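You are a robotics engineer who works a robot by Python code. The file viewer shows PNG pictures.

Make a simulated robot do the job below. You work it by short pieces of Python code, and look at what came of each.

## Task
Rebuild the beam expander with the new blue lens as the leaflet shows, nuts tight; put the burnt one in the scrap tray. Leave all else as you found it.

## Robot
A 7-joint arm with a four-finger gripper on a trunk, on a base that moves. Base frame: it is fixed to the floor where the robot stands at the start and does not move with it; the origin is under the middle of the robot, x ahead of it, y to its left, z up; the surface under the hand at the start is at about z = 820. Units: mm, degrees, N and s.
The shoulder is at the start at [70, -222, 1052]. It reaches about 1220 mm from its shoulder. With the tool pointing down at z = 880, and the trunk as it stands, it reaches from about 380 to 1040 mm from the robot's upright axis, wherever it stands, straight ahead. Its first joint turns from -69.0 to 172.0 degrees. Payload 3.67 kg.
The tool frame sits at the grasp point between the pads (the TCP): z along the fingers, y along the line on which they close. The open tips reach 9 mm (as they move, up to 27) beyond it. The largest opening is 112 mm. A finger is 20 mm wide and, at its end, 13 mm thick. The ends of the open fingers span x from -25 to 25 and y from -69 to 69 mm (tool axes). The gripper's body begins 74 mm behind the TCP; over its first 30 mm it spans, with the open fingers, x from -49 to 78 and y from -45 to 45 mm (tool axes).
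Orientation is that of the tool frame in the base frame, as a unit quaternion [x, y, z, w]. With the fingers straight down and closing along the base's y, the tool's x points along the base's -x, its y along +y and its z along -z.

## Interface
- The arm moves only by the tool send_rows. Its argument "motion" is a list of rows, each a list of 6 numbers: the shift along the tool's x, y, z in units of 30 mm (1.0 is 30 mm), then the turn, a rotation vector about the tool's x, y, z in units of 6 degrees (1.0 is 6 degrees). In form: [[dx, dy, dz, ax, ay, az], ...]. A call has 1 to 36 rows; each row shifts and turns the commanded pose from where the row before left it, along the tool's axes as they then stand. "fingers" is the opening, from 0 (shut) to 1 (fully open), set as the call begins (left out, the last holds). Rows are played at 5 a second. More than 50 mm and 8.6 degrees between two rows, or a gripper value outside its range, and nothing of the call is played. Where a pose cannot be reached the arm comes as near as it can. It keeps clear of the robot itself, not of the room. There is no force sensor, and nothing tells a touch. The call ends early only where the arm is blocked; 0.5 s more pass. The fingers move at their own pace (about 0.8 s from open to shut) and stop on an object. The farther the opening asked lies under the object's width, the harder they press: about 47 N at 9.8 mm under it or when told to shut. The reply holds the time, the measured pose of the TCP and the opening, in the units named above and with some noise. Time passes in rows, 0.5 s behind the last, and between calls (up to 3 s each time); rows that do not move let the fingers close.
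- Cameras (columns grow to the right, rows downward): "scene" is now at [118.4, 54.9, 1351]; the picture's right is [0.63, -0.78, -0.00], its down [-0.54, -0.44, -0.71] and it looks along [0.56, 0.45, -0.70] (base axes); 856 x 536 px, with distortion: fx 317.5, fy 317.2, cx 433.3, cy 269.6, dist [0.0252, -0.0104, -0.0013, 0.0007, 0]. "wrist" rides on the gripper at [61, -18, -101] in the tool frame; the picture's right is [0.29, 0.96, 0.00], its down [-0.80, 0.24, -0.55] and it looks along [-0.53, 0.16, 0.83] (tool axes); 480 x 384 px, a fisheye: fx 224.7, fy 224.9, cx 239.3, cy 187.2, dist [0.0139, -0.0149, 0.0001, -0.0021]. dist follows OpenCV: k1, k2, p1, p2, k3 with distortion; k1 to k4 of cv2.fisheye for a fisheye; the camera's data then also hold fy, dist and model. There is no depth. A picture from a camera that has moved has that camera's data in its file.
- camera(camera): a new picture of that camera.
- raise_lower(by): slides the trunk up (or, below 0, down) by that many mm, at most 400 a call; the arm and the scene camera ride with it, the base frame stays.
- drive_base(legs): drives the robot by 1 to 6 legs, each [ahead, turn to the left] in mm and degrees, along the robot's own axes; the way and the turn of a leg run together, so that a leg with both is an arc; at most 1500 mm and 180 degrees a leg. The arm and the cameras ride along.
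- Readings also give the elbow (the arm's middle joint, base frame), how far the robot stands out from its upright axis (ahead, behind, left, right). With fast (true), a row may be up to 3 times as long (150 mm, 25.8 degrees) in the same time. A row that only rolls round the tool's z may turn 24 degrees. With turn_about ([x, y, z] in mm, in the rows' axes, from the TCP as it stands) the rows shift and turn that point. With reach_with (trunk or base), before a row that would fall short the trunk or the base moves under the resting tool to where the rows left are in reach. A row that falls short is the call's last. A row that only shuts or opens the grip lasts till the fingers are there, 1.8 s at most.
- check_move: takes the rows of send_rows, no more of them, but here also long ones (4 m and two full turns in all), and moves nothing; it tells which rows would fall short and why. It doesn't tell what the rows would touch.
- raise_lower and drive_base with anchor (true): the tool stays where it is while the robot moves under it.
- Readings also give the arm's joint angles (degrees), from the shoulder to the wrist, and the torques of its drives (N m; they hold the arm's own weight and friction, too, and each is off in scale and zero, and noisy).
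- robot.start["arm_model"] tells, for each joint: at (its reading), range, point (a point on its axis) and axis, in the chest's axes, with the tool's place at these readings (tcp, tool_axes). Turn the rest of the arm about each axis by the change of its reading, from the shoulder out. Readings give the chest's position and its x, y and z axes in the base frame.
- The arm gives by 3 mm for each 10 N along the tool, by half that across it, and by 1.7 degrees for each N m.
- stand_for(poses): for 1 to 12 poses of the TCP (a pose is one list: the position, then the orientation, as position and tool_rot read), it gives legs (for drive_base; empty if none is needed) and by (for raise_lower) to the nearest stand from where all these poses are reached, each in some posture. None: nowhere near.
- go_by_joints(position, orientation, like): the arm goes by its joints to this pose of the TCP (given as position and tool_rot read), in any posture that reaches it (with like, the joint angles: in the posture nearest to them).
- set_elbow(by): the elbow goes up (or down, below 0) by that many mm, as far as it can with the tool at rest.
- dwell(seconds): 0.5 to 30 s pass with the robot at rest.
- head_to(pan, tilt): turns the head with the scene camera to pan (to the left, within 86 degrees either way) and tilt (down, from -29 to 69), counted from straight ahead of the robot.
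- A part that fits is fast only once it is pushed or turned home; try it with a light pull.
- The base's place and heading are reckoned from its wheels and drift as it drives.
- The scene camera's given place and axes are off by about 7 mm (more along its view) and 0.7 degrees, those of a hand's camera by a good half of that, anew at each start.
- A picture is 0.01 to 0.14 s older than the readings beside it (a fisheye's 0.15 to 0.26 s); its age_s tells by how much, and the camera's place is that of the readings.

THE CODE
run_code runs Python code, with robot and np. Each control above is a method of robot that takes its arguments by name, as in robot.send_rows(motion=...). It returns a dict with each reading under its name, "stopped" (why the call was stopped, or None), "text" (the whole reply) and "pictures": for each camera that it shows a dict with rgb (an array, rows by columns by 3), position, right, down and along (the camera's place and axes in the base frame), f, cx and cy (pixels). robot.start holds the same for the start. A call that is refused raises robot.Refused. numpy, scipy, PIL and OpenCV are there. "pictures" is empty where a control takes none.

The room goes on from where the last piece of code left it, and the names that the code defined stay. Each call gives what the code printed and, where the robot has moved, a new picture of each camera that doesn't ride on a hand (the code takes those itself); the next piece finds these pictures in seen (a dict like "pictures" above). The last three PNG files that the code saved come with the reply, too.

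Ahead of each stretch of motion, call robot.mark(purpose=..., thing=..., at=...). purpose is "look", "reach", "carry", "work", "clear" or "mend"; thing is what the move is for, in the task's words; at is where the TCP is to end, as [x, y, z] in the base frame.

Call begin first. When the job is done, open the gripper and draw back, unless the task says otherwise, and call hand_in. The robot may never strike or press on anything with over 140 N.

Request:
begin()

```text
The code runs in /workdir/runs/start0.
time_s: 0.0
position: [513.6, 291.2, 1016.5]
tool_rot: [0.001, 1.0, 0.0, 0.001]
opening: 111.9
joint angles: [119.2, 0.1, 84.1, 99.6, 118.1, 80.2, -84.4]
joint torques: [41.92, 9.43, 20.13, -8.96, 0.06, 0.34, -0.16]
elbow: [526.1, -184.1, 1303.3]
trunk travel left (down, up): [-500.0, 340.0]
robot x, y, heading: [3.7, -1.5, 0.2]
stands out: [615.0, 280.0, 369.0, 300.0]
chest position: [1.1, -0.4, 1052.5]
chest axes: [[1.0, 0.0, -0.0002], [0.0, 1.0, 0.0001], [0.0002, -0.0001, 1.0]]
head pan, tilt: [38.9, 44.4]
at 0 s; pictures: scene
```

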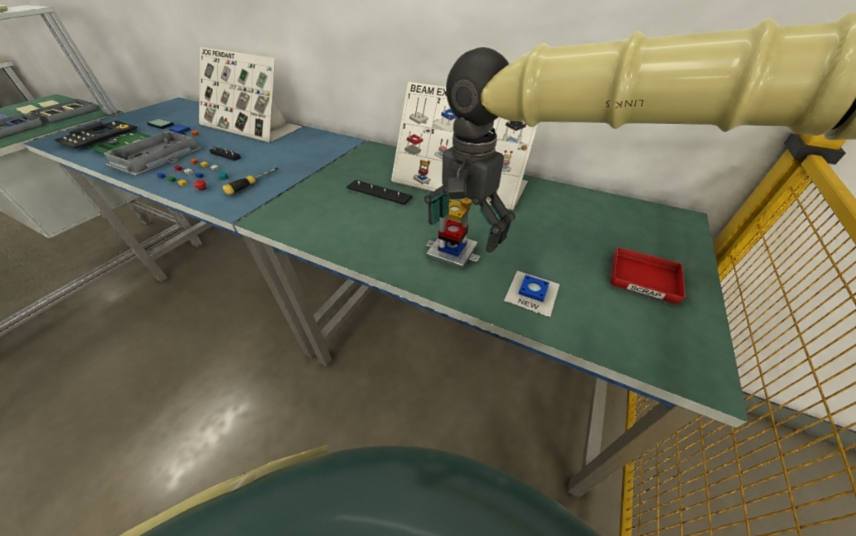

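```python
from PIL import Image
import cv2, json
print({k:v for k,v in robot.start.items() if k not in ('pictures',)})
w=robot.camera(camera='wrist'); s=robot.camera(camera='scene')
W0=w['pictures']['wrist']; S0=s['pictures']['scene']
print({k:v for k,v in W0.items() if k!='rgb'}); print({k:v for k,v in S0.items() if k!='rgb'})
def save(p,name,box=None,k=1):
    im=Image.fromarray(p['rgb'] if isinstance(p,dict) else p)
    if box: im=im.crop(box)
    im=im.resize((int(im.width*k),int(im.height*k)),Image.LANCZOS); im.save(name)
save(W0,'w0.png',k=2.5); save(S0,'s0.png',(330,60,710,340),4)
```

```text
{'stopped': None, 'text': 'time_s: 0.0\nposition: [513.6, 291.2, 1016.5]\ntool_rot: [0.001, 1.0, 0.0, 0.001]\nopening: 111.9\njoint angles: [119.2, 0.1, 84.1, 99.6, 118.1, 80.2, -84.4]\njoint torques: [41.92, 9.43, 20.13, -8.96, 0.06, 0.34, -0.16]\nelbow: [526.1, -184.1, 1303.3]\ntrunk travel left (down, up): [-500.0, 340.0]\nrobot x, y, heading: [3.7, -1.5, 0.2]\nstands out: [615.0, 280.0, 369.0, 300.0]\nchest position: [1.1, -0.4, 1052.5]\nchest axes: [[1.0, 0.0, -0.0002], [0.0, 1.0, 0.0001], [0.0002, -0.0001, 1.0]]\nhead pan, tilt: [38.9, 44.4]', 'time_s': 0.0, 'position': [513.6, 291.2, 1016.5], 'tool_rot': [0.001, 1.0, 0.0, 0.001], 'opening': 111.9, 'joint angles': [119.2, 0.1, 84.1, 99.6, 118.1, 80.2, -84.4], 'joint torques': [41.92, 9.43, 20.13, -8.96, 0.06, 0.34, -0.16], 'elbow': [526.1, -184.1, 1303.3], 'trunk travel left (down, up)': [-500.0, 340.0], 'robot x, y, heading': [3.7, -1.5, 0.2], 'stands out': [615.0, 280.0, 369.0, 300.0], 'chest position': [1.1, -0.4, 1052.5], 'chest axes': [[1.0, 0.0, -0.0002], [0.0, 1.0, 0.0001], [0.0002, -0.0001, 1.0]], 'head pan, tilt': [38.9, 44.4], 'arm_model': {'at': [119.22, 0.14, 84.11, 99.56, 118.13, 80.23, -84.43], 'range': [[-66.0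, 170.0], [-23.0, 147.0], [-147.0, 147.0], [2.0, 144.0], [-164.0, 164.0], [-115.0, 115.0], [-172.0, 172.0]], 'point': [[69.8, -136.1, 0.1], [69.8, -221.4, 0.1], [205.9, -221.8, 76.3], [525.5, -186.3, 250.8], [542.9, -29.6, 242.0], [512.4, 290.7, 187.0], [512.6, 290.8, 132.0]], 'axis': [[0.0, -1.0, 0.0001], [0.4883, -0.0001, -0.8727], [0.8727, -0.0024, 0.4883], [-0.4855, 0.1027, 0.8682], [-0.0935, 0.9813, -0.1684], [-0.9955, -0.0952, -0.0023], [0.0021, 0.0015, -1.0]], 'slides': [False, False, False, False, False, False, False], 'tcp': [512.9, 291.0, -34.5], 'tool_axes': [[-1.0, 0.0018, -0.0021], [0.0018, 1.0, 0.0015], [0.0021, 0.0015, -1.0]]}}
{'position': array([ 451.7,  273.9, 1117.1]), 'right': array([-2.852e-01,  9.584e-01,  8.000e-04]), 'down': array([0.7968, 0.2366, 0.556 ]), 'along': array([ 0.5327,  0.1592, -0.8312]), 'f': 224.7, 'cx': 239.3, 'cy': 187.2, 'fy': 224.9, 'dist': array([ 0.0139, -0.0149,  0.0001, -0.0021]), 'model': 'fisheye', 'age_s': 0.18}
{'position': array([ 118.4,   54.9, 1351. ]), 'right': array([ 6.282e-01, -7.780e-01, -2.000e-04]), 'down': array([-0.5449, -0.4399, -0.7138]), 'along': array([ 0.5553,  0.4486, -0.7003]), 'f': 317.5, 'cx': 433.3, 'cy': 269.6, 'fy': 317.2, 'dist': array([ 0.0252, -0.0104, -0.0013,  0.0007,  0.    ]), 'model': 'radial', 'age_s': 0.049}
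at 0 s; pictures: w0.png, s0.png
```

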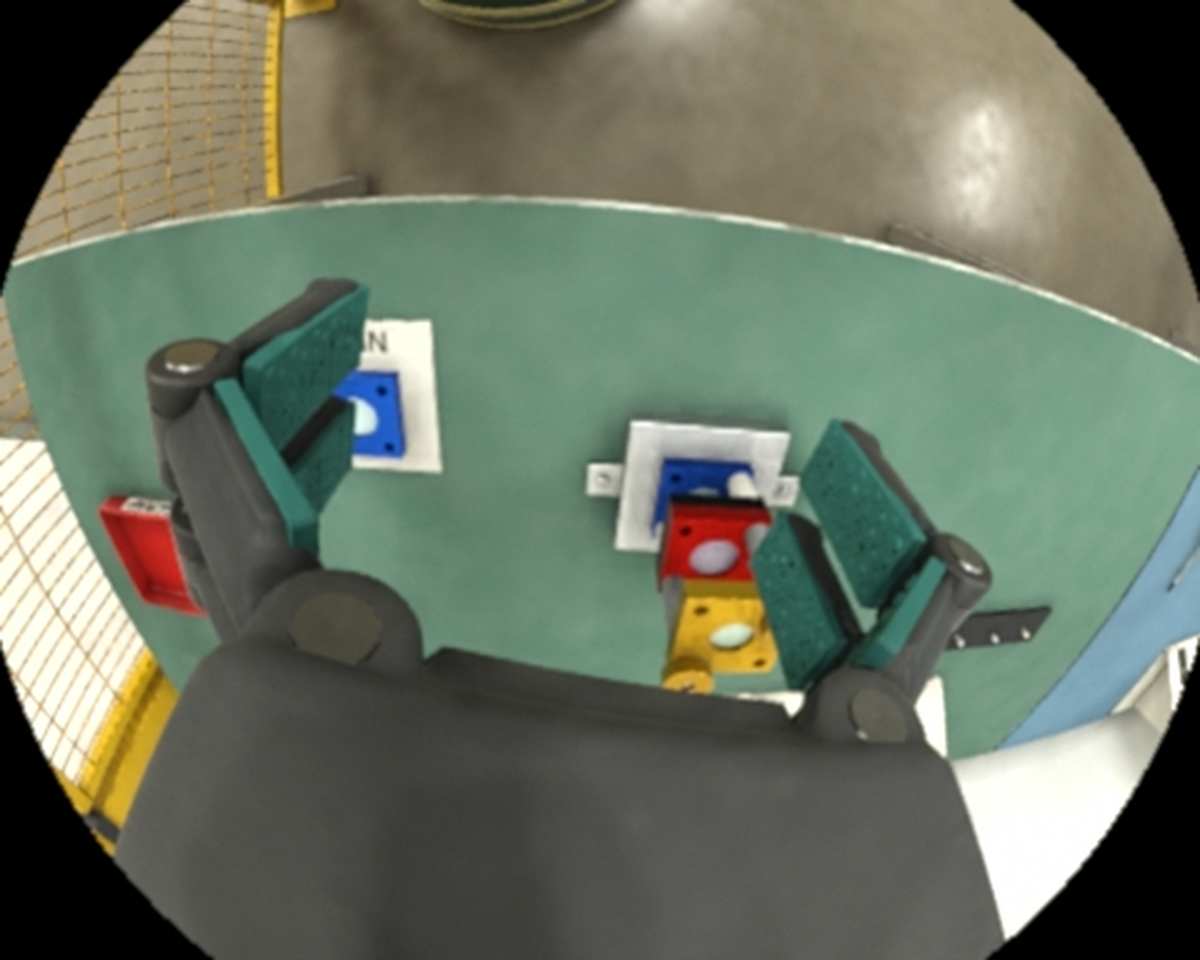

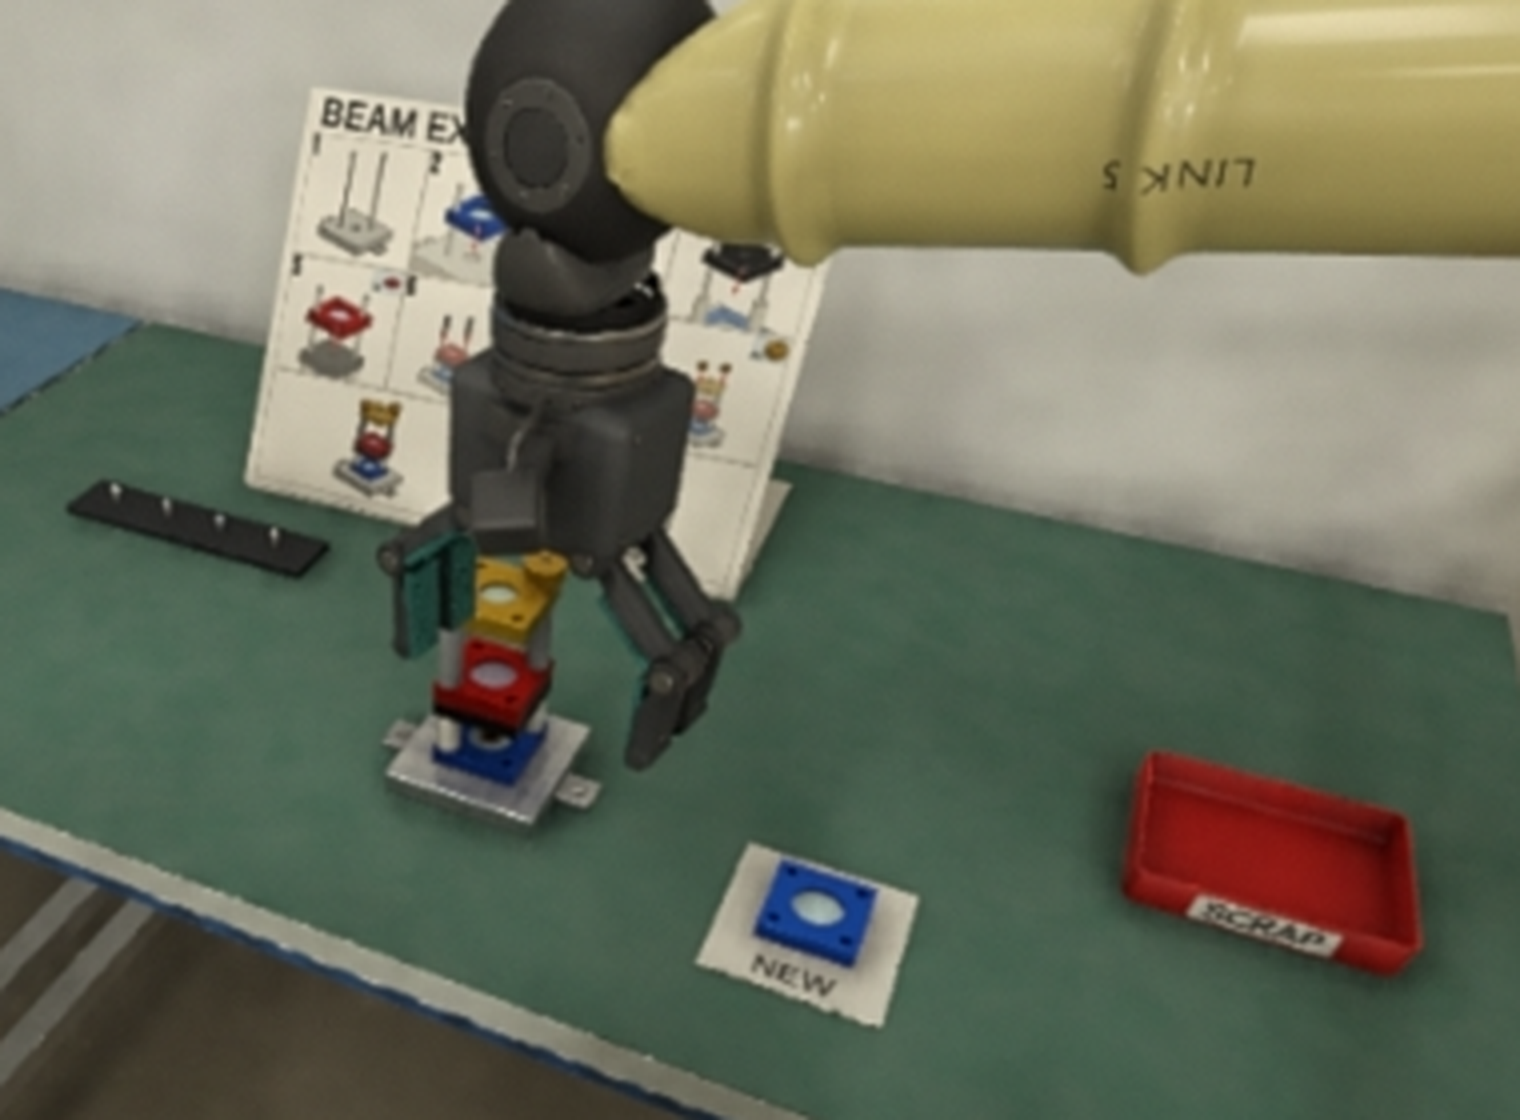

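```python
from scipy.spatial.transform import Rotation as Rot
from scipy.optimize import least_squares
np.set_printoptions(precision=2,suppress=True,linewidth=150)
def camR(p): 
    M=np.array([p['right'],p['down'],p['along']]).T
    u,_,v=np.linalg.svd(M); return u@v
def Kmat(p): return np.array([[p['f'],0,p['cx']],[0,p['fy'],p['cy']],[0,0,1.]])
def proj(p,P):
    P=np.atleast_2d(np.array(P,float)); c=(P-p['position'])@camR(p)
    d=p['dist']
    if p['model']=='fisheye':
        r=np.hypot(c[:,0],c[:,1])+1e-12; th=np.arctan2(r,c[:,2])
        td=th*(1+d[0]*th**2+d[1]*th**4+d[2]*th**6+d[3]*th**8)
        x=c[:,0]/r*td; y=c[:,1]/r*td
    else:
        a=c[:,0]/c[:,2]; b=c[:,1]/c[:,2]; r2=a*a+b*b; k=1+d[0]*r2+d[1]*r2**2+d[4]*r2**3
        x=a*k+2*d[2]*a*b+d[3]*(r2+2*a*a); y=b*k+d[2]*(r2+2*b*b)+2*d[3]*a*b
    return np.c_[x*p['f']+p['cx'],y*p['fy']+p['cy']]
def ray(p,uv):
    uv=np.atleast_2d(np.array(uv,float)); d=p['dist']
    if p['model']=='fisheye':
        x=(uv[:,0]-p['cx'])/p['f']; y=(uv[:,1]-p['cy'])/p['fy']; td=np.hypot(x,y)+1e-12; th=td.copy()
        for _ in range(30): th=td/(1+d[0]*th**2+d[1]*th**4+d[2]*th**6+d[3]*th**8)
        c=np.c_[x/td*np.sin(th),y/td*np.sin(th),np.cos(th)]
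    else:
        n=cv2.undistortPoints(uv.reshape(-1,1,2),Kmat(p),np.array(d,float)).reshape(-1,2)
        c=np.c_[n,np.ones(len(n))]; c/=np.linalg.norm(c,axis=1)[:,None]
    return c@camR(p).T
def onz(p,uv,z):
    r=ray(p,uv); t=(z-p['position'][2])/r[:,2]; return p['position']+r*t[:,None]
def tri(obs):
    A=np.zeros((3,3)); b=np.zeros(3)
    for p,uv in obs:
        r=ray(p,uv)[0]; M=np.eye(3)-np.outer(r,r); A+=M; b+=M@p['position']
    X=np.linalg.solve(A,b); return X,[ (proj(p,X)[0]-np.array(uv)).round(1) for p,uv in obs]
def avg(cam,n=6):
    rs=[robot.camera(camera=cam) for _ in range(n)]
    ps=[r['pictures'][cam] for r in rs]
    p=dict(ps[-1]); p['rgb']=np.mean([q['rgb'].astype(float) for q in ps],0).round().astype(np.uint8)
    for k in ('position','right','down','along'): p[k]=np.mean([q[k] for q in ps],0)
    return p
def ortho(p,c,half,z,res=0.25):
    # top view: up = +x, left = +y
    n=int(2*half/res); g=(np.arange(n)+0.5-n/2)*res
    X=c[0]-g[:,None]+0*g[None,:]; Y=c[1]-g[None,:]+0*g[:,None]
    uv=proj(p,np.c_[X.ravel(),Y.ravel(),np.full(X.size,z)]).reshape(n,n,2).astype(np.float32)
    return cv2.remap(p['rgb'],uv[...,0],uv[...,1],cv2.INTER_CUBIC)
S0=avg('scene');W0=avg('wrist')
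def sc(x,y): return (330+x/4-0.5,60+y/4-0.5)
for n,q in dict(card=[(751,843),(919,897),(884,1026),(696,963)],tray=[(1150,752),(1412,815),(1420,950),(1125,885)],rack=[(103,480),(330,545),(298,576),(68,510)],leaf=[(245,485),(735,598)],base=[(388,790),(535,830)],edge=[(0,808),(800,1115)],back=[(790,465),(1510,615)]).items():
    print(n,onz(S0,[sc(*a) for a in q],820).round(0).tolist())
def wc(x,y): return (x/2.5-.5,y/2.5-.5)
print(tri([(S0,sc(546,565)),(W0,wc(688,683))]))
print(tri([(S0,sc(497,594)),(W0,wc(731,635))]))
print(tri([(S0,sc(493,675)),(W0,wc(714,556))]))
print(tri([(S0,sc(696,963)),(W0,wc(431,320))]))
print(tri([(S0,sc(751,843)),(W0,wc(442,472))]))
print(tri([(S0,sc(580,791)),(W0,wc(604,479))]))
save(S0,'s0.png',(385,70,545,275),7)
save(W0,'w0.png',(220,150,340,290),8)
```

```text
card [[663.0, 238.0, 820.0], [683.0, 143.0, 820.0], [585.0, 120.0, 820.0], [561.0, 217.0, 820.0]]
tray [[895.0, 81.0, 820.0], [932.0, -58.0, 820.0], [815.0, -82.0, 820.0], [766.0, 56.0, 820.0]]
rack [[710.0, 868.0, 820.0], [754.0, 654.0, 820.0], [706.0, 644.0, 820.0], [660.0, 853.0, 820.0]]
leaf [[779.0, 771.0, 820.0], [887.0, 372.0, 820.0]]
base [[564.0, 436.0, 820.0], [592.0, 345.0, 820.0]]
edge [[402.0, 610.0, 820.0], [508.0, 129.0, 820.0]]
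back [[1093.0, 433.0, 820.0], [1209.0, -70.0, 820.0]]
(array([ 569.2 ,  336.16, 1023.01]), [array([ 1.2, -2.1]), array([ 1.6, -6. ])])
(array([629.99, 399.59, 945.89]), [array([ 3. , -0.5]), array([ 5.2, -2.5])])
(array([638.05, 405.08, 880.31]), [array([ 2.7, -0.1]), array([ 4.3, -1.5])])
(array([567.34, 214.25, 819.54]), [array([ 2.4, -1. ]), array([ 3.1, -2.6])])
(array([664.37, 235.6 , 824.85]), [array([ 1.7, -1.3]), array([ 1.9, -2.4])])
(array([641.51, 338.74, 822.41]), [array([ 2.3, -0.8]), array([ 3.1, -2.2])])
at 0 s; pictures: s0.png, w0.png
```

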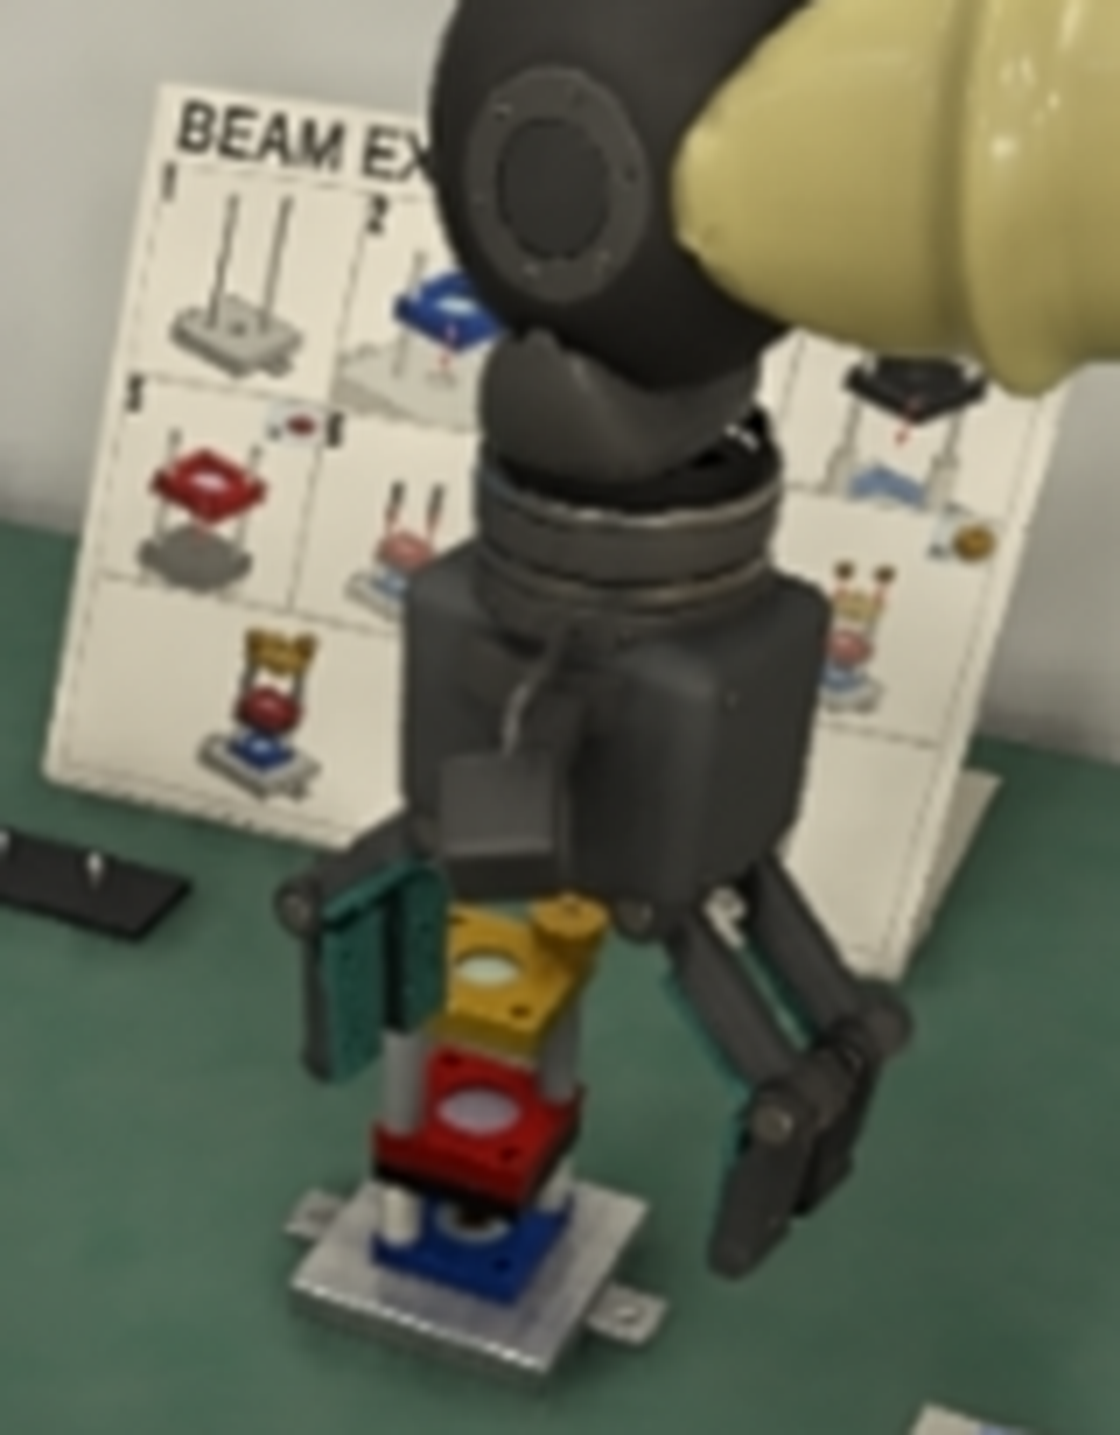

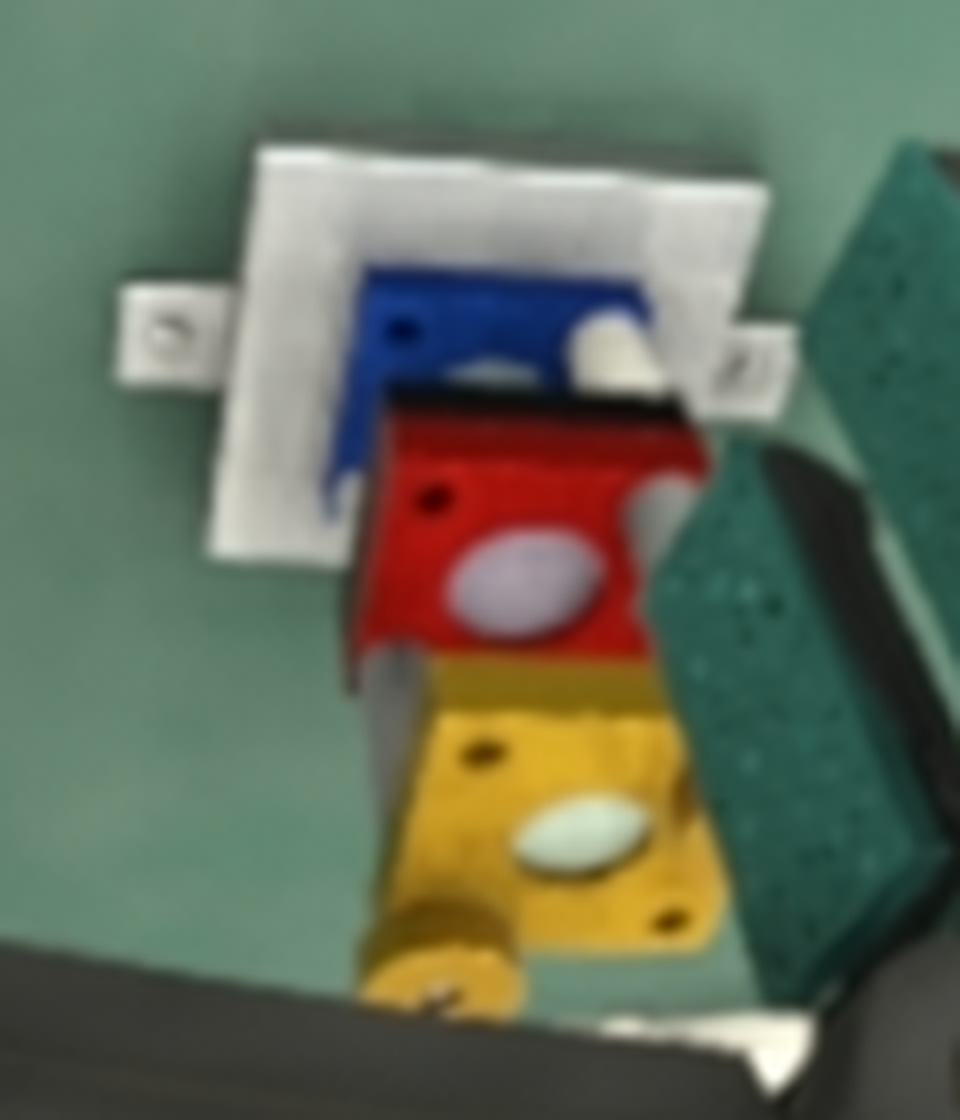

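```python
a=np.array([779,771,820.]); b=np.array([887,372,820.]); e=(b-a)/np.linalg.norm(b-a)
r=ray(S0,sc(312,88))[0]; t=((a-S0['position'])@e)/(r@e); TL=S0['position']+t*r; print(TL)
def readpose(n=6):
    rs=[robot.camera(camera='wrist') for _ in range(n)]
    P=np.array([r['position'] for r in rs]); Q=Rot.from_quat([r['tool_rot'] for r in rs])
    return P.mean(0),Q.mean(),P.std(0),np.mean([r['opening'] for r in rs])
p,q,sd,o=readpose(12); print(p,q.as_quat().round(4).tolist(),sd,o)
r=robot.camera(camera='wrist'); print(r.keys()); print(r['text'])
# top views of the plates
c=(633,402)
ims=[ortho(W0,(625,180),70,832),ortho(S0,(625,180),70,832),ortho(W0,c,70,945),ortho(W0,c,70,832)]
Image.fromarray(np.vstack([np.hstack(ims[:2]),np.hstack(ims[2:])])).save('o.png')
save(W0,'w0.png',(50,100,190,260),6)
```

```text
[ 928.98  811.6  1074.68]
Traceback (most recent call last):
  File "code3", line 8, in <module>
    p,q,sd,o=readpose(12); print(p,q.as_quat().round(4).tolist(),sd,o)
             ~~~~~~~~^^^^
  File "code3", line 6, in readpose
    P=np.array([r['position'] for r in rs]); Q=Rot.from_quat([r['tool_rot'] for r in rs])
                ~^^^^^^^^^^^^
KeyError: 'position'
at 0 s; pictures: none, as the robot has not moved
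```

```python
r=robot.camera(camera='wrist'); print(r.keys()); print(r['text'])
for i in range(5):
    p=robot.camera(camera='wrist')['pictures']['wrist']; print(p['position'],p['along'].round(4).tolist(),p['right'].round(4).tolist())
c=(633,402)
ims=[ortho(W0,(625,180),70,832),ortho(S0,(625,180),70,832),ortho(W0,c,70,945),ortho(W0,c,70,832)]
Image.fromarray(np.vstack([np.hstack(ims[:2]),np.hstack(ims[2:])])).save('o.png')
save(W0,'w0.png',(50,100,190,260),6)
print(robot.check_move(motion=[[0,0,-1,0,0,0]]))
```

```text
dict_keys(['stopped', 'text', 'taken', 'pictures'])
taken
[ 451.7  273.9 1117.1] [0.5327, 0.1592, -0.8312] [-0.2852, 0.9584, 0.0008]
[ 451.7  273.9 1117.1] [0.5327, 0.1592, -0.8312] [-0.2852, 0.9584, 0.0008]
[ 451.7  273.9 1117.1] [0.5327, 0.1592, -0.8312] [-0.2852, 0.9584, 0.0008]
[ 451.7  273.9 1117.1] [0.5327, 0.1592, -0.8312] [-0.2852, 0.9584, 0.0008]
[ 451.7  273.9 1117.1] [0.5327, 0.1592, -0.8312] [-0.2852, 0.9584, 0.0008]
{'stopped': None, 'text': 'every row is in reach', 'every row is in reach': '', 'pictures': {}}
at 0 s; pictures: scene, o.png, w0.png
```

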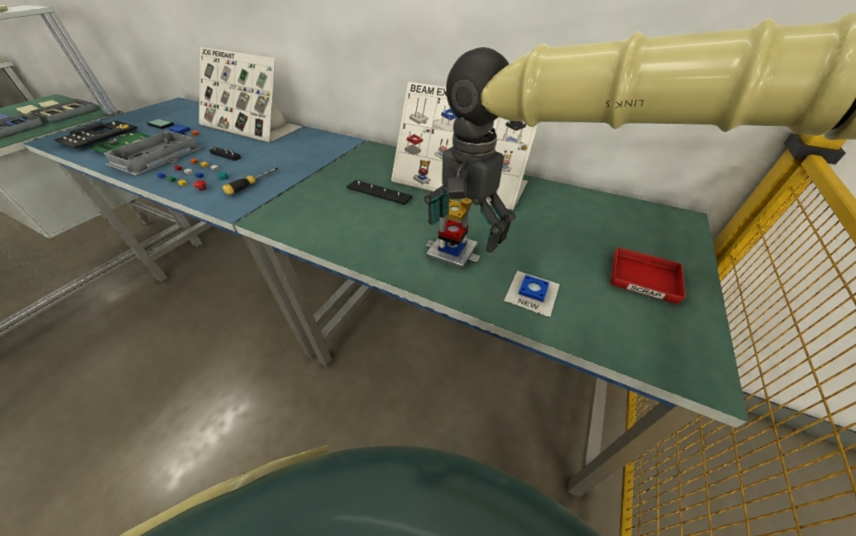

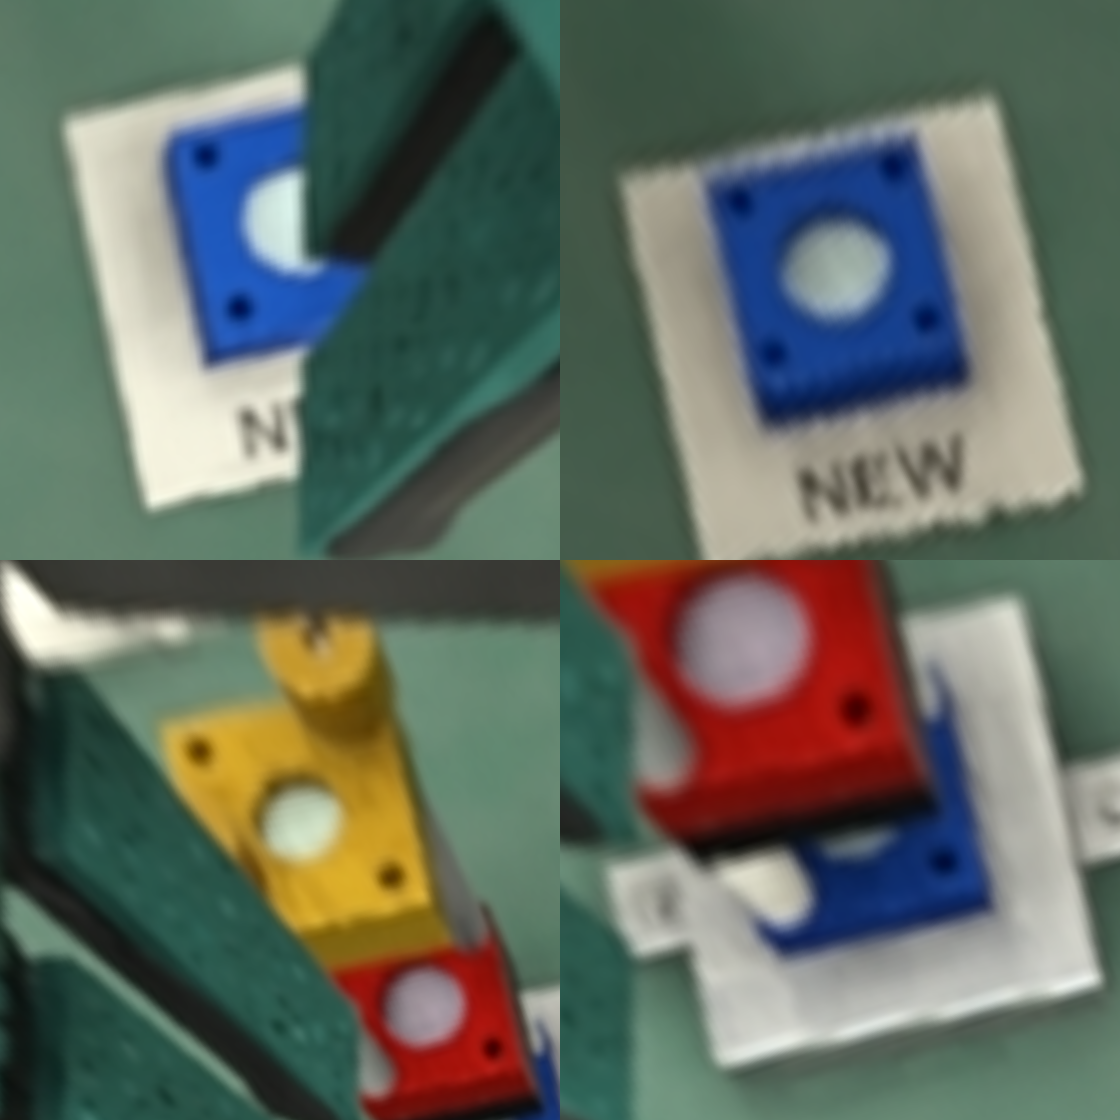

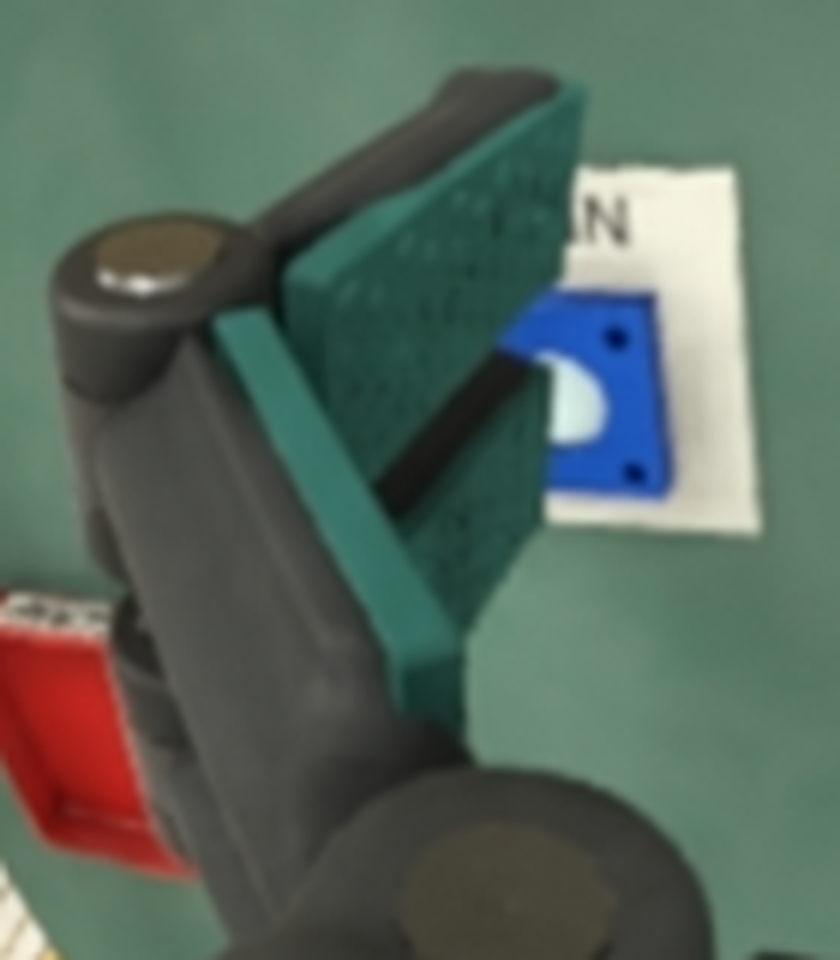

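```python
from scipy.spatial.transform import Slerp
R0=Rot.from_quat(robot.start['tool_rot']); P0=np.array(robot.start['position'])
CAM_T=R0.inv().apply(W0['position']-P0); CAM_R=R0.inv().as_matrix()@camR(W0)
print(CAM_T,CAM_R.T.round(4).tolist())
def TR(yaw,pitch=0,roll=0):
    # yaw 0, pitch 0: fingers down, camera toward -x. pitch>0: fingers point toward heading yaw. roll: about tool z
    return Rot.from_euler('z',yaw,degrees=True)*Rot.from_euler('y',180-pitch,degrees=True)*Rot.from_euler('z',roll,degrees=True)
def vcam(P,R):
    p=dict(W0); M=R.as_matrix()@CAM_R; p['position']=np.array(P)+R.apply(CAM_T); p['right'],p['down'],p['along']=M.T; return p
ST=dict(P=P0.copy(),R=R0,last=robot.start,log=[])
def rows_for(poses,P=None,R=None):
    P=ST['P'].copy() if P is None else P; R=ST['R'] if R is None else R; rows=[]
    for Pn,Rn in poses:
        d=R.inv().apply(np.array(Pn)-P)/30; a=np.degrees((R.inv()*Rn).as_rotvec())/6
        rows.append([float(x) for x in np.r_[d,a]]); P=np.array(Pn,float); R=Rn
    return rows
def path(wps,v=40,w=8,blend=25,ease=True,vend=None):
    # polyline with rounded corners, eased ends; wps = [(P,R or None),...]
    Ps=[ST['P'].copy()]; Rs=[ST['R']]
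    for P,R in wps: Ps.append(np.array(P,float)); Rs.append(Rs[-1] if R is None else R)
    Ps=np.array(Ps); L=[max(np.linalg.norm(Ps[i+1]-Ps[i])/v,np.degrees((Rs[i].inv()*Rs[i+1]).magnitude())/w,1e-3) for i in range(len(Ps)-1)]
    T=np.r_[0,np.cumsum(L)]; sl=Slerp(T,Rot.concatenate(Rs))
    def lin(t): return np.array([np.interp(t,T,Ps[:,k]) for k in range(3)])
    def pos(t):
        for i in range(1,len(T)-1):
            h=min(blend/v,L[i-1]/2,L[i]/2)
            if h>0 and abs(t-T[i])<h:
                u=(t-T[i]+h)/(2*h); return (1-u)**2*lin(T[i]-h)+2*u*(1-u)*Ps[i]+u*u*lin(T[i]+h)
        return lin(t)
    n=int(np.ceil(T[-1]))+(2 if ease else 0)
    sp=np.ones(n)
    if ease and n>=3:
        sp[0]=.5; sp[-1]=.3; sp[-2]=min(sp[-2],.7) if n>3 else 1
    ts=np.minimum(np.cumsum(sp)/sp.sum()*T[-1],T[-1])
    return [(pos(t),sl(t)) for t in ts]
def play(poses,fingers=None,show=True):
    r=None
    for i in range(0,len(poses),36):
        ch=poses[i:i+36]; kw={} if fingers is None else dict(fingers=float(fingers)/112)
        r=robot.send_rows(motion=rows_for(ch),**kw)
        ST['P'],ST['R']=np.array(ch[-1][0],float),ch[-1][1]; ST['last']=r
        Rm=Rot.from_quat(r['tool_rot']); ST['log'].append((ST['P'].copy(),ST['R'],r['position'],r['tool_rot'],r['opening'],r['joint angles'],r['joint torques']))
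        if show: print('t',r['time_s'],'cmd',ST['P'],'err',np.array(r['position'])-ST['P'],'rot',np.degrees((Rm*ST['R'].inv()).as_rotvec()),'open',r['opening'],'\n   q',r['joint angles'],'tau',r['joint torques'],'stopped',r['stopped'])
        if r['stopped']: print(r['text']); raise RuntimeError('stopped')
    return r
def chk(poses):
    return robot.check_move(motion=rows_for(poses[:36]))['text']
up=TL-a
def leaf(u,v): return a+u*(b-a)+v*up
PL=np.array([775,560,1085.]);RL=TR(15,54)
pv=vcam(PL,RL); print(pv['position'],np.linalg.norm(pv['position']-leaf(.5,.6)))
im=cv2.resize(W0['rgb'],None,fx=2,fy=2)
for u in np.linspace(0,1,5):
    cv2.polylines(im,[(proj(pv,[leaf(u,v) for v in np.linspace(0,1,12)])*2).astype(np.int32)],False,(255,0,255),1)
for v in (0,.3,.6,.9,1):
    cv2.polylines(im,[(proj(pv,[leaf(u,v) for u in np.linspace(0,1,12)])*2).astype(np.int32)],False,(255,0,255),1)
Image.fromarray(im).save('o.png')
pp=path([((590,370,1075),TR(5,15)),(PL,RL)],blend=60); print(len(pp),chk(pp))
```

```text
[  61.66  -17.42 -100.72] [[0.2871, 0.9579, -0.0014], [-0.7974, 0.2382, -0.5544], [-0.5307, 0.1603, 0.8323]]
[ 665.79  512.7  1094.32] 296.36519585853046
12 would fall short: row 11, 12 (row 11: joint 2 at its end (1 is at the shoulder); short by 25.0 mm and 4.0 degrees; no clear posture reaches the last pose from here; it does with the tool turned by [9.0, 2.0, 12.0] degrees about the base axes; with reach_with the robot looks for a place from which the rows are in reach)
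at 0 s; pictures: scene, o.png
```

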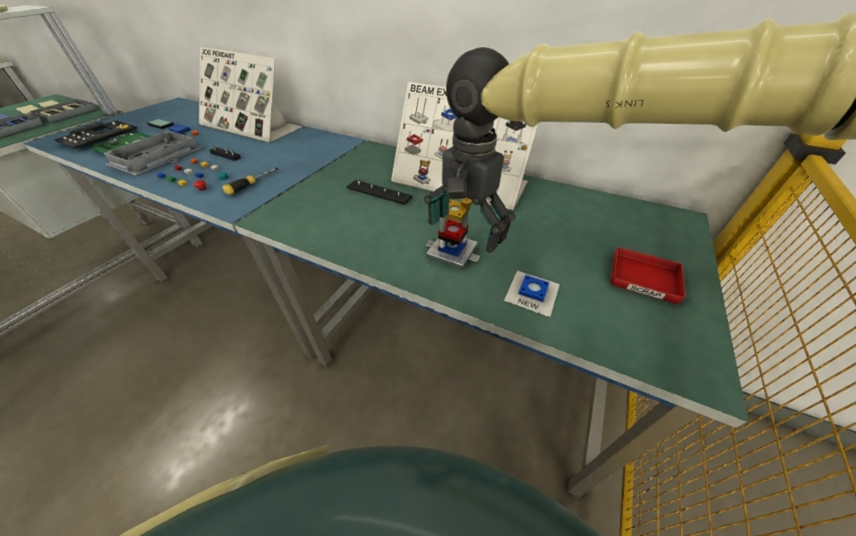

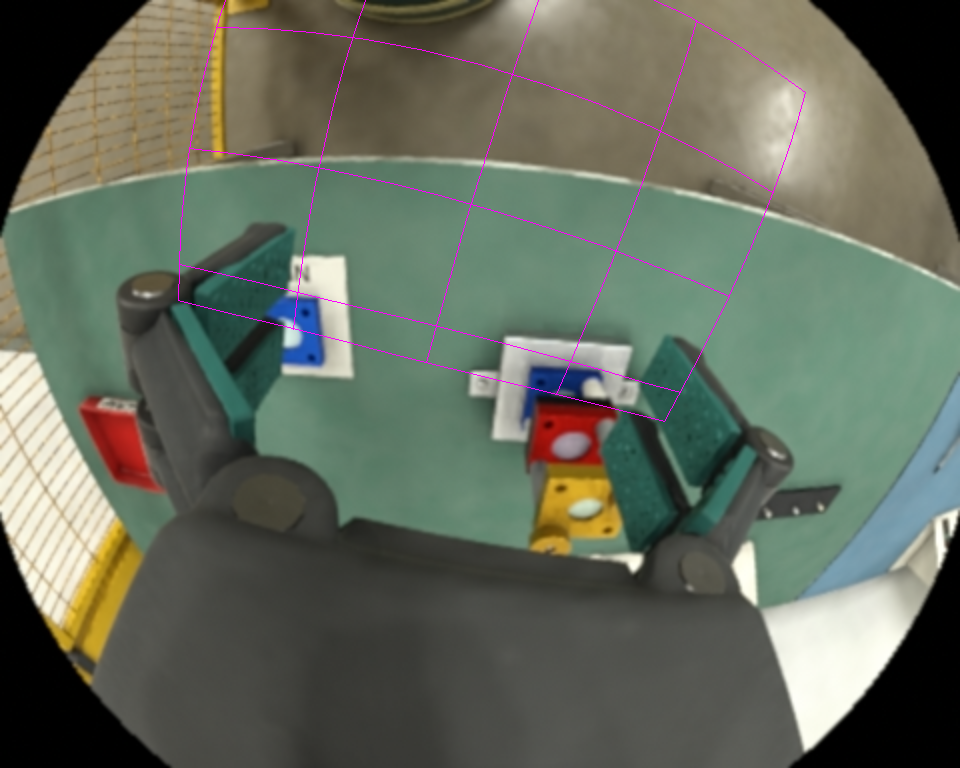

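```python
AM=robot.start['arm_model']; q0=np.array(AM['at']); RG=np.array(AM['range']); PT=np.array(AM['point']); AX=np.array(AM['axis']); AX/=np.linalg.norm(AX,axis=1)[:,None]
TA=Rot.from_matrix(np.array(AM['tool_axes']).T); TC=np.array(AM['tcp'])
def fk(q):
    R=Rot.identity(); t=np.zeros(3); el=None
    for i in range(7):
        if i==3: el=R.apply(PT[3])+t
        Ri=Rot.from_rotvec(AX[i]*np.radians(q[i]-q0[i])); ti=PT[i]-Ri.apply(PT[i])
        t=t+R.apply(ti); R=R*Ri
    return R.apply(TC)+t,R*TA,el
def ik(P,R,base=(0,0,0),cz=1052.5,qi=None):
    B=Rot.from_euler('z',base[2],degrees=True); Pc=B.inv().apply(np.array(P)-[base[0],base[1],cz]); Rc=B.inv()*R
    qi=q0 if qi is None else qi
    def f(q):
        p,r,_=fk(q); return np.r_[p-Pc,300*(r*Rc.inv()).as_rotvec(),0.004*(q-qi)]
    s=least_squares(f,np.clip(qi,RG[:,0]+1,RG[:,1]-1),bounds=(RG[:,0],RG[:,1])); return s.x.round(0),round(float(np.linalg.norm(s.fun[:6])),1)
tests={'nut':((633,402,980),TR(15)),'tiltfront':((615,398,870),TR(15,45)),'tiltright':((637,385,870),TR(105,45)),'new':((610,176,860),TR(14,45)),'newR':((628,165,860),TR(104,45)),'tray':((830,0,880),TR(14,45)),'leaf':(PL,RL),'peg1':((690,830,880),TR(15)),'peg4':((724,680,880),TR(15))}
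for base in [(0,0,0),(0,0,30),(75,30,40)]:
    print(base)
    for n,(P,R) in tests.items(): print('  ',n,*ik(P,R,base))
```

```text
(0, 0, 0)
   nut [ 112.  -13.   82.   72.  114.   85. -113.] 0.0
   tiltfront [116. -14.  68. 100.  64.  67. -69.] 0.0
   tiltright [ 129.  -15.   39.   90.   42.  -32. -106.] 0.0
   new [111.  10.  67. 125.  51.  74. -68.] 0.0
   newR [ 132.    5.   33.  109.   37.  -30. -118.] 0.0
   tray [109.  31.  64. 110.  53.  55. -97.] 0.0
   leaf [ 107.  -23.   90.   61.   55.   72. -104.] 20.7
   peg1 [  92.  -23.   90.   61.   89.   61. -111.] 284.5
   peg4 [  93.  -23.   90.   55.   92.   72. -116.] 170.1
(0, 0, 30)
   nut [114.  23.  74.  93. 112.  83. -99.] 0.0
   tiltfront [116.  17.  60. 116.  60.  78. -60.] 0.0
   tiltright [ 134.   16.   24.  109.   47.  -20. -115.] 0.0
   new [114.  43.  58. 140.  48.  86. -62.] 0.0
   newR [ 146.   32.    7.  125.   41.  -22. -127.] 0.0
   tray [ 111.   74.   64.  126.   47.   68. -102.] 0.0
   leaf [124.   6.  59.  80.  73.  67. -86.] 0.0
   peg1 [  93.  -23.   90.   18.   91.   82. -124.] 94.5
   peg4 [  94.  -23.   77.    8.  105.   92. -134.] 1.2
(75, 30, 40)
   nut [119.  37.  72. 110. 111.  82. -87.] 0.0
   tiltfront [118.  26.  58. 130.  61.  87. -49.] 0.0
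   tiltright [ 123.   51.   47.  127.   90.   21. -172.] 10.6
   new [132.  37.  39. 144.  61.  80. -47.] 68.1
   newR [ 162.   41.  -12.  140.   49.  -15. -139.] 0.0
   tray [ 104.   97.   74.  140.   45.   76. -105.] 0.0
   leaf [129.  19.  58.  98.  69.  77. -76.] 0.0
   peg1 [  93.  -22.   91.    8.   90.   91. -125.] 11.1
   peg4 [ 103.    8.   71.   61.  110.   82. -106.] 0.0
at 0 s; pictures: none, as the robot has not moved
```

```python
print('fence foot',onz(S0,[(630,400),(625,530)],0))
robot.mark(purpose='look',thing='leaflet',at=PL.tolist())
r=robot.drive_base(legs=[[0,20]]); print(r['text'])
r=robot.head_to(pan=8,tilt=44); print(r['text'])
ST['P']=np.array(r['position']); ST['R']=Rot.from_quat(r['tool_rot']); ST['last']=r
S1=avg('scene'); W1=avg('wrist')
PL=np.array([778,556,1085.]);RL=TR(15,55.5)
pp=path([((540,495,1075),TR(18,18)),(PL,RL)],blend=80,v=45); print(len(pp),chk(pp))
save(W1,'w.png',k=2)
```

```text
fence foot [[1097.12 -227.81    0.  ]
 [ 632.65 -337.02    0.  ]]
time_s: 1.7
position: [381.5, 450.5, 1017.0]
tool_rot: [-0.175, 0.985, 0.002, 0.0]
opening: 111.9
joint angles: [119.2, 0.2, 84.1, 99.7, 118.1, 80.2, -84.4]
joint torques: [41.57, 9.0, 20.14, -9.39, 0.1, 0.48, -0.19]
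elbow: [558.9, 7.7, 1302.1]
trunk travel left (down, up): [-500.0, 340.0]
robot x, y, heading: [-0.4, 3.5, 20.4]
stands out: [615.0, 280.0, 369.0, 300.0]
chest position: [1.1, -0.0, 1052.5]
chest axes: [[0.9385, 0.3454, -0.0003], [-0.3454, 0.9385, -0.0003], [0.0002, 0.0003, 1.0]]
head pan, tilt: [38.9, 44.4]
time_s: 3.0
position: [382.4, 448.8, 1016.4]
tool_rot: [-0.174, 0.985, 0.001, 0.001]
opening: 111.9
joint angles: [119.2, 0.2, 84.1, 99.6, 118.1, 80.2, -84.4]
joint torques: [42.1, 8.69, 20.15, -9.55, 0.0, 0.36, -0.16]
elbow: [558.9, 7.7, 1302.1]
trunk travel left (down, up): [-500.0, 340.0]
robot x, y, heading: [-0.4, 3.5, 20.3]
stands out: [615.0, 280.0, 369.0, 300.0]
chest position: [1.1, -0.4, 1052.5]
chest axes: [[0.9388, 0.3444, -0.0002], [-0.3444, 0.9388, 0.0001], [0.0002, 0.0, 1.0]]
head pan, tilt: [8.1, 44.0]
12 every row is in reach
at 3 s; pictures: scene, w.png
```

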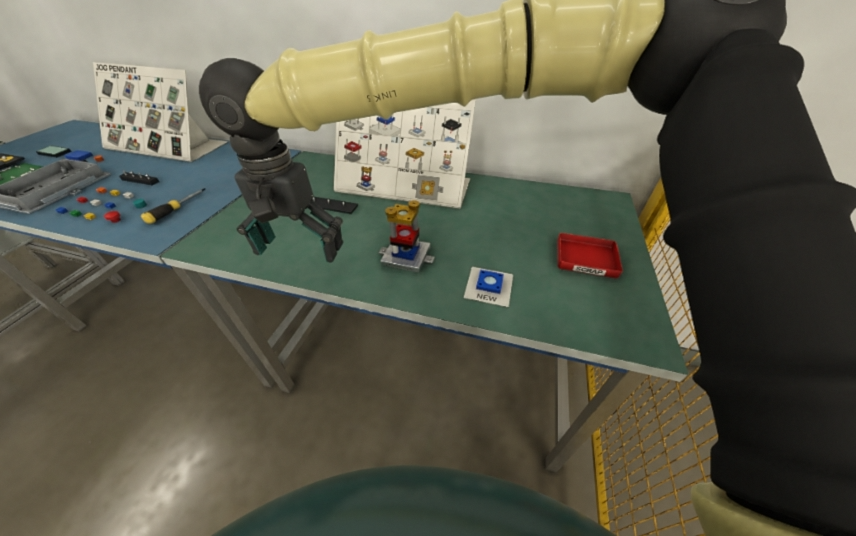

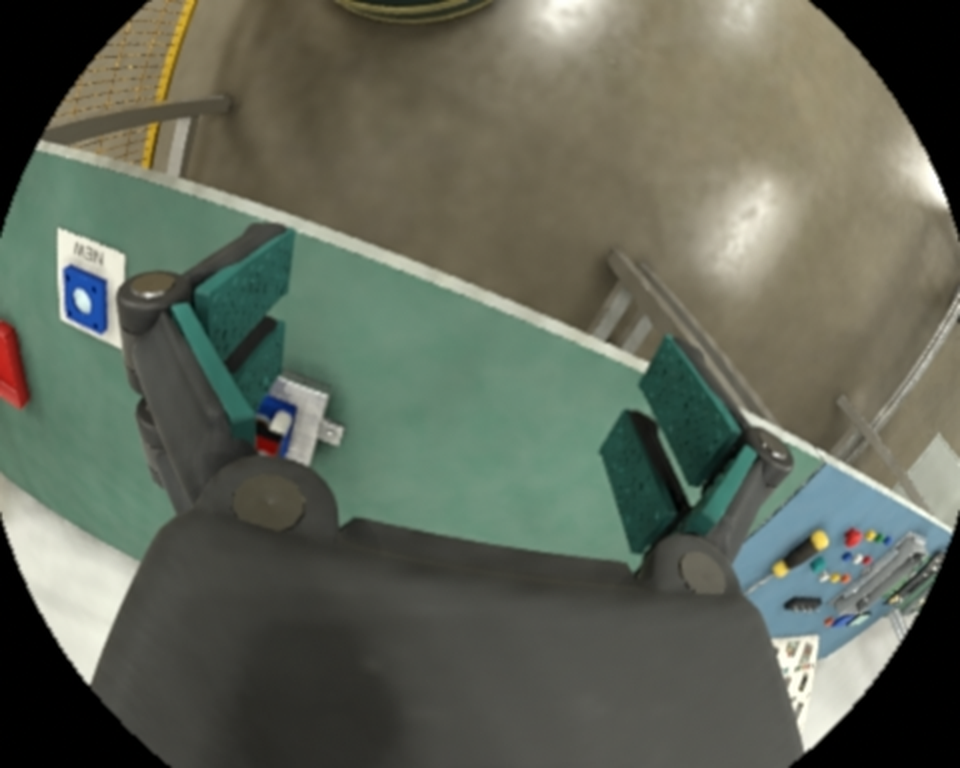

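```python
save(S1,'s1.png',(325,90,485,215),8); save(S1,'s2.png',(370,190,445,280),12)
```

```text
at 3 s; pictures: s1.png, s2.png
```

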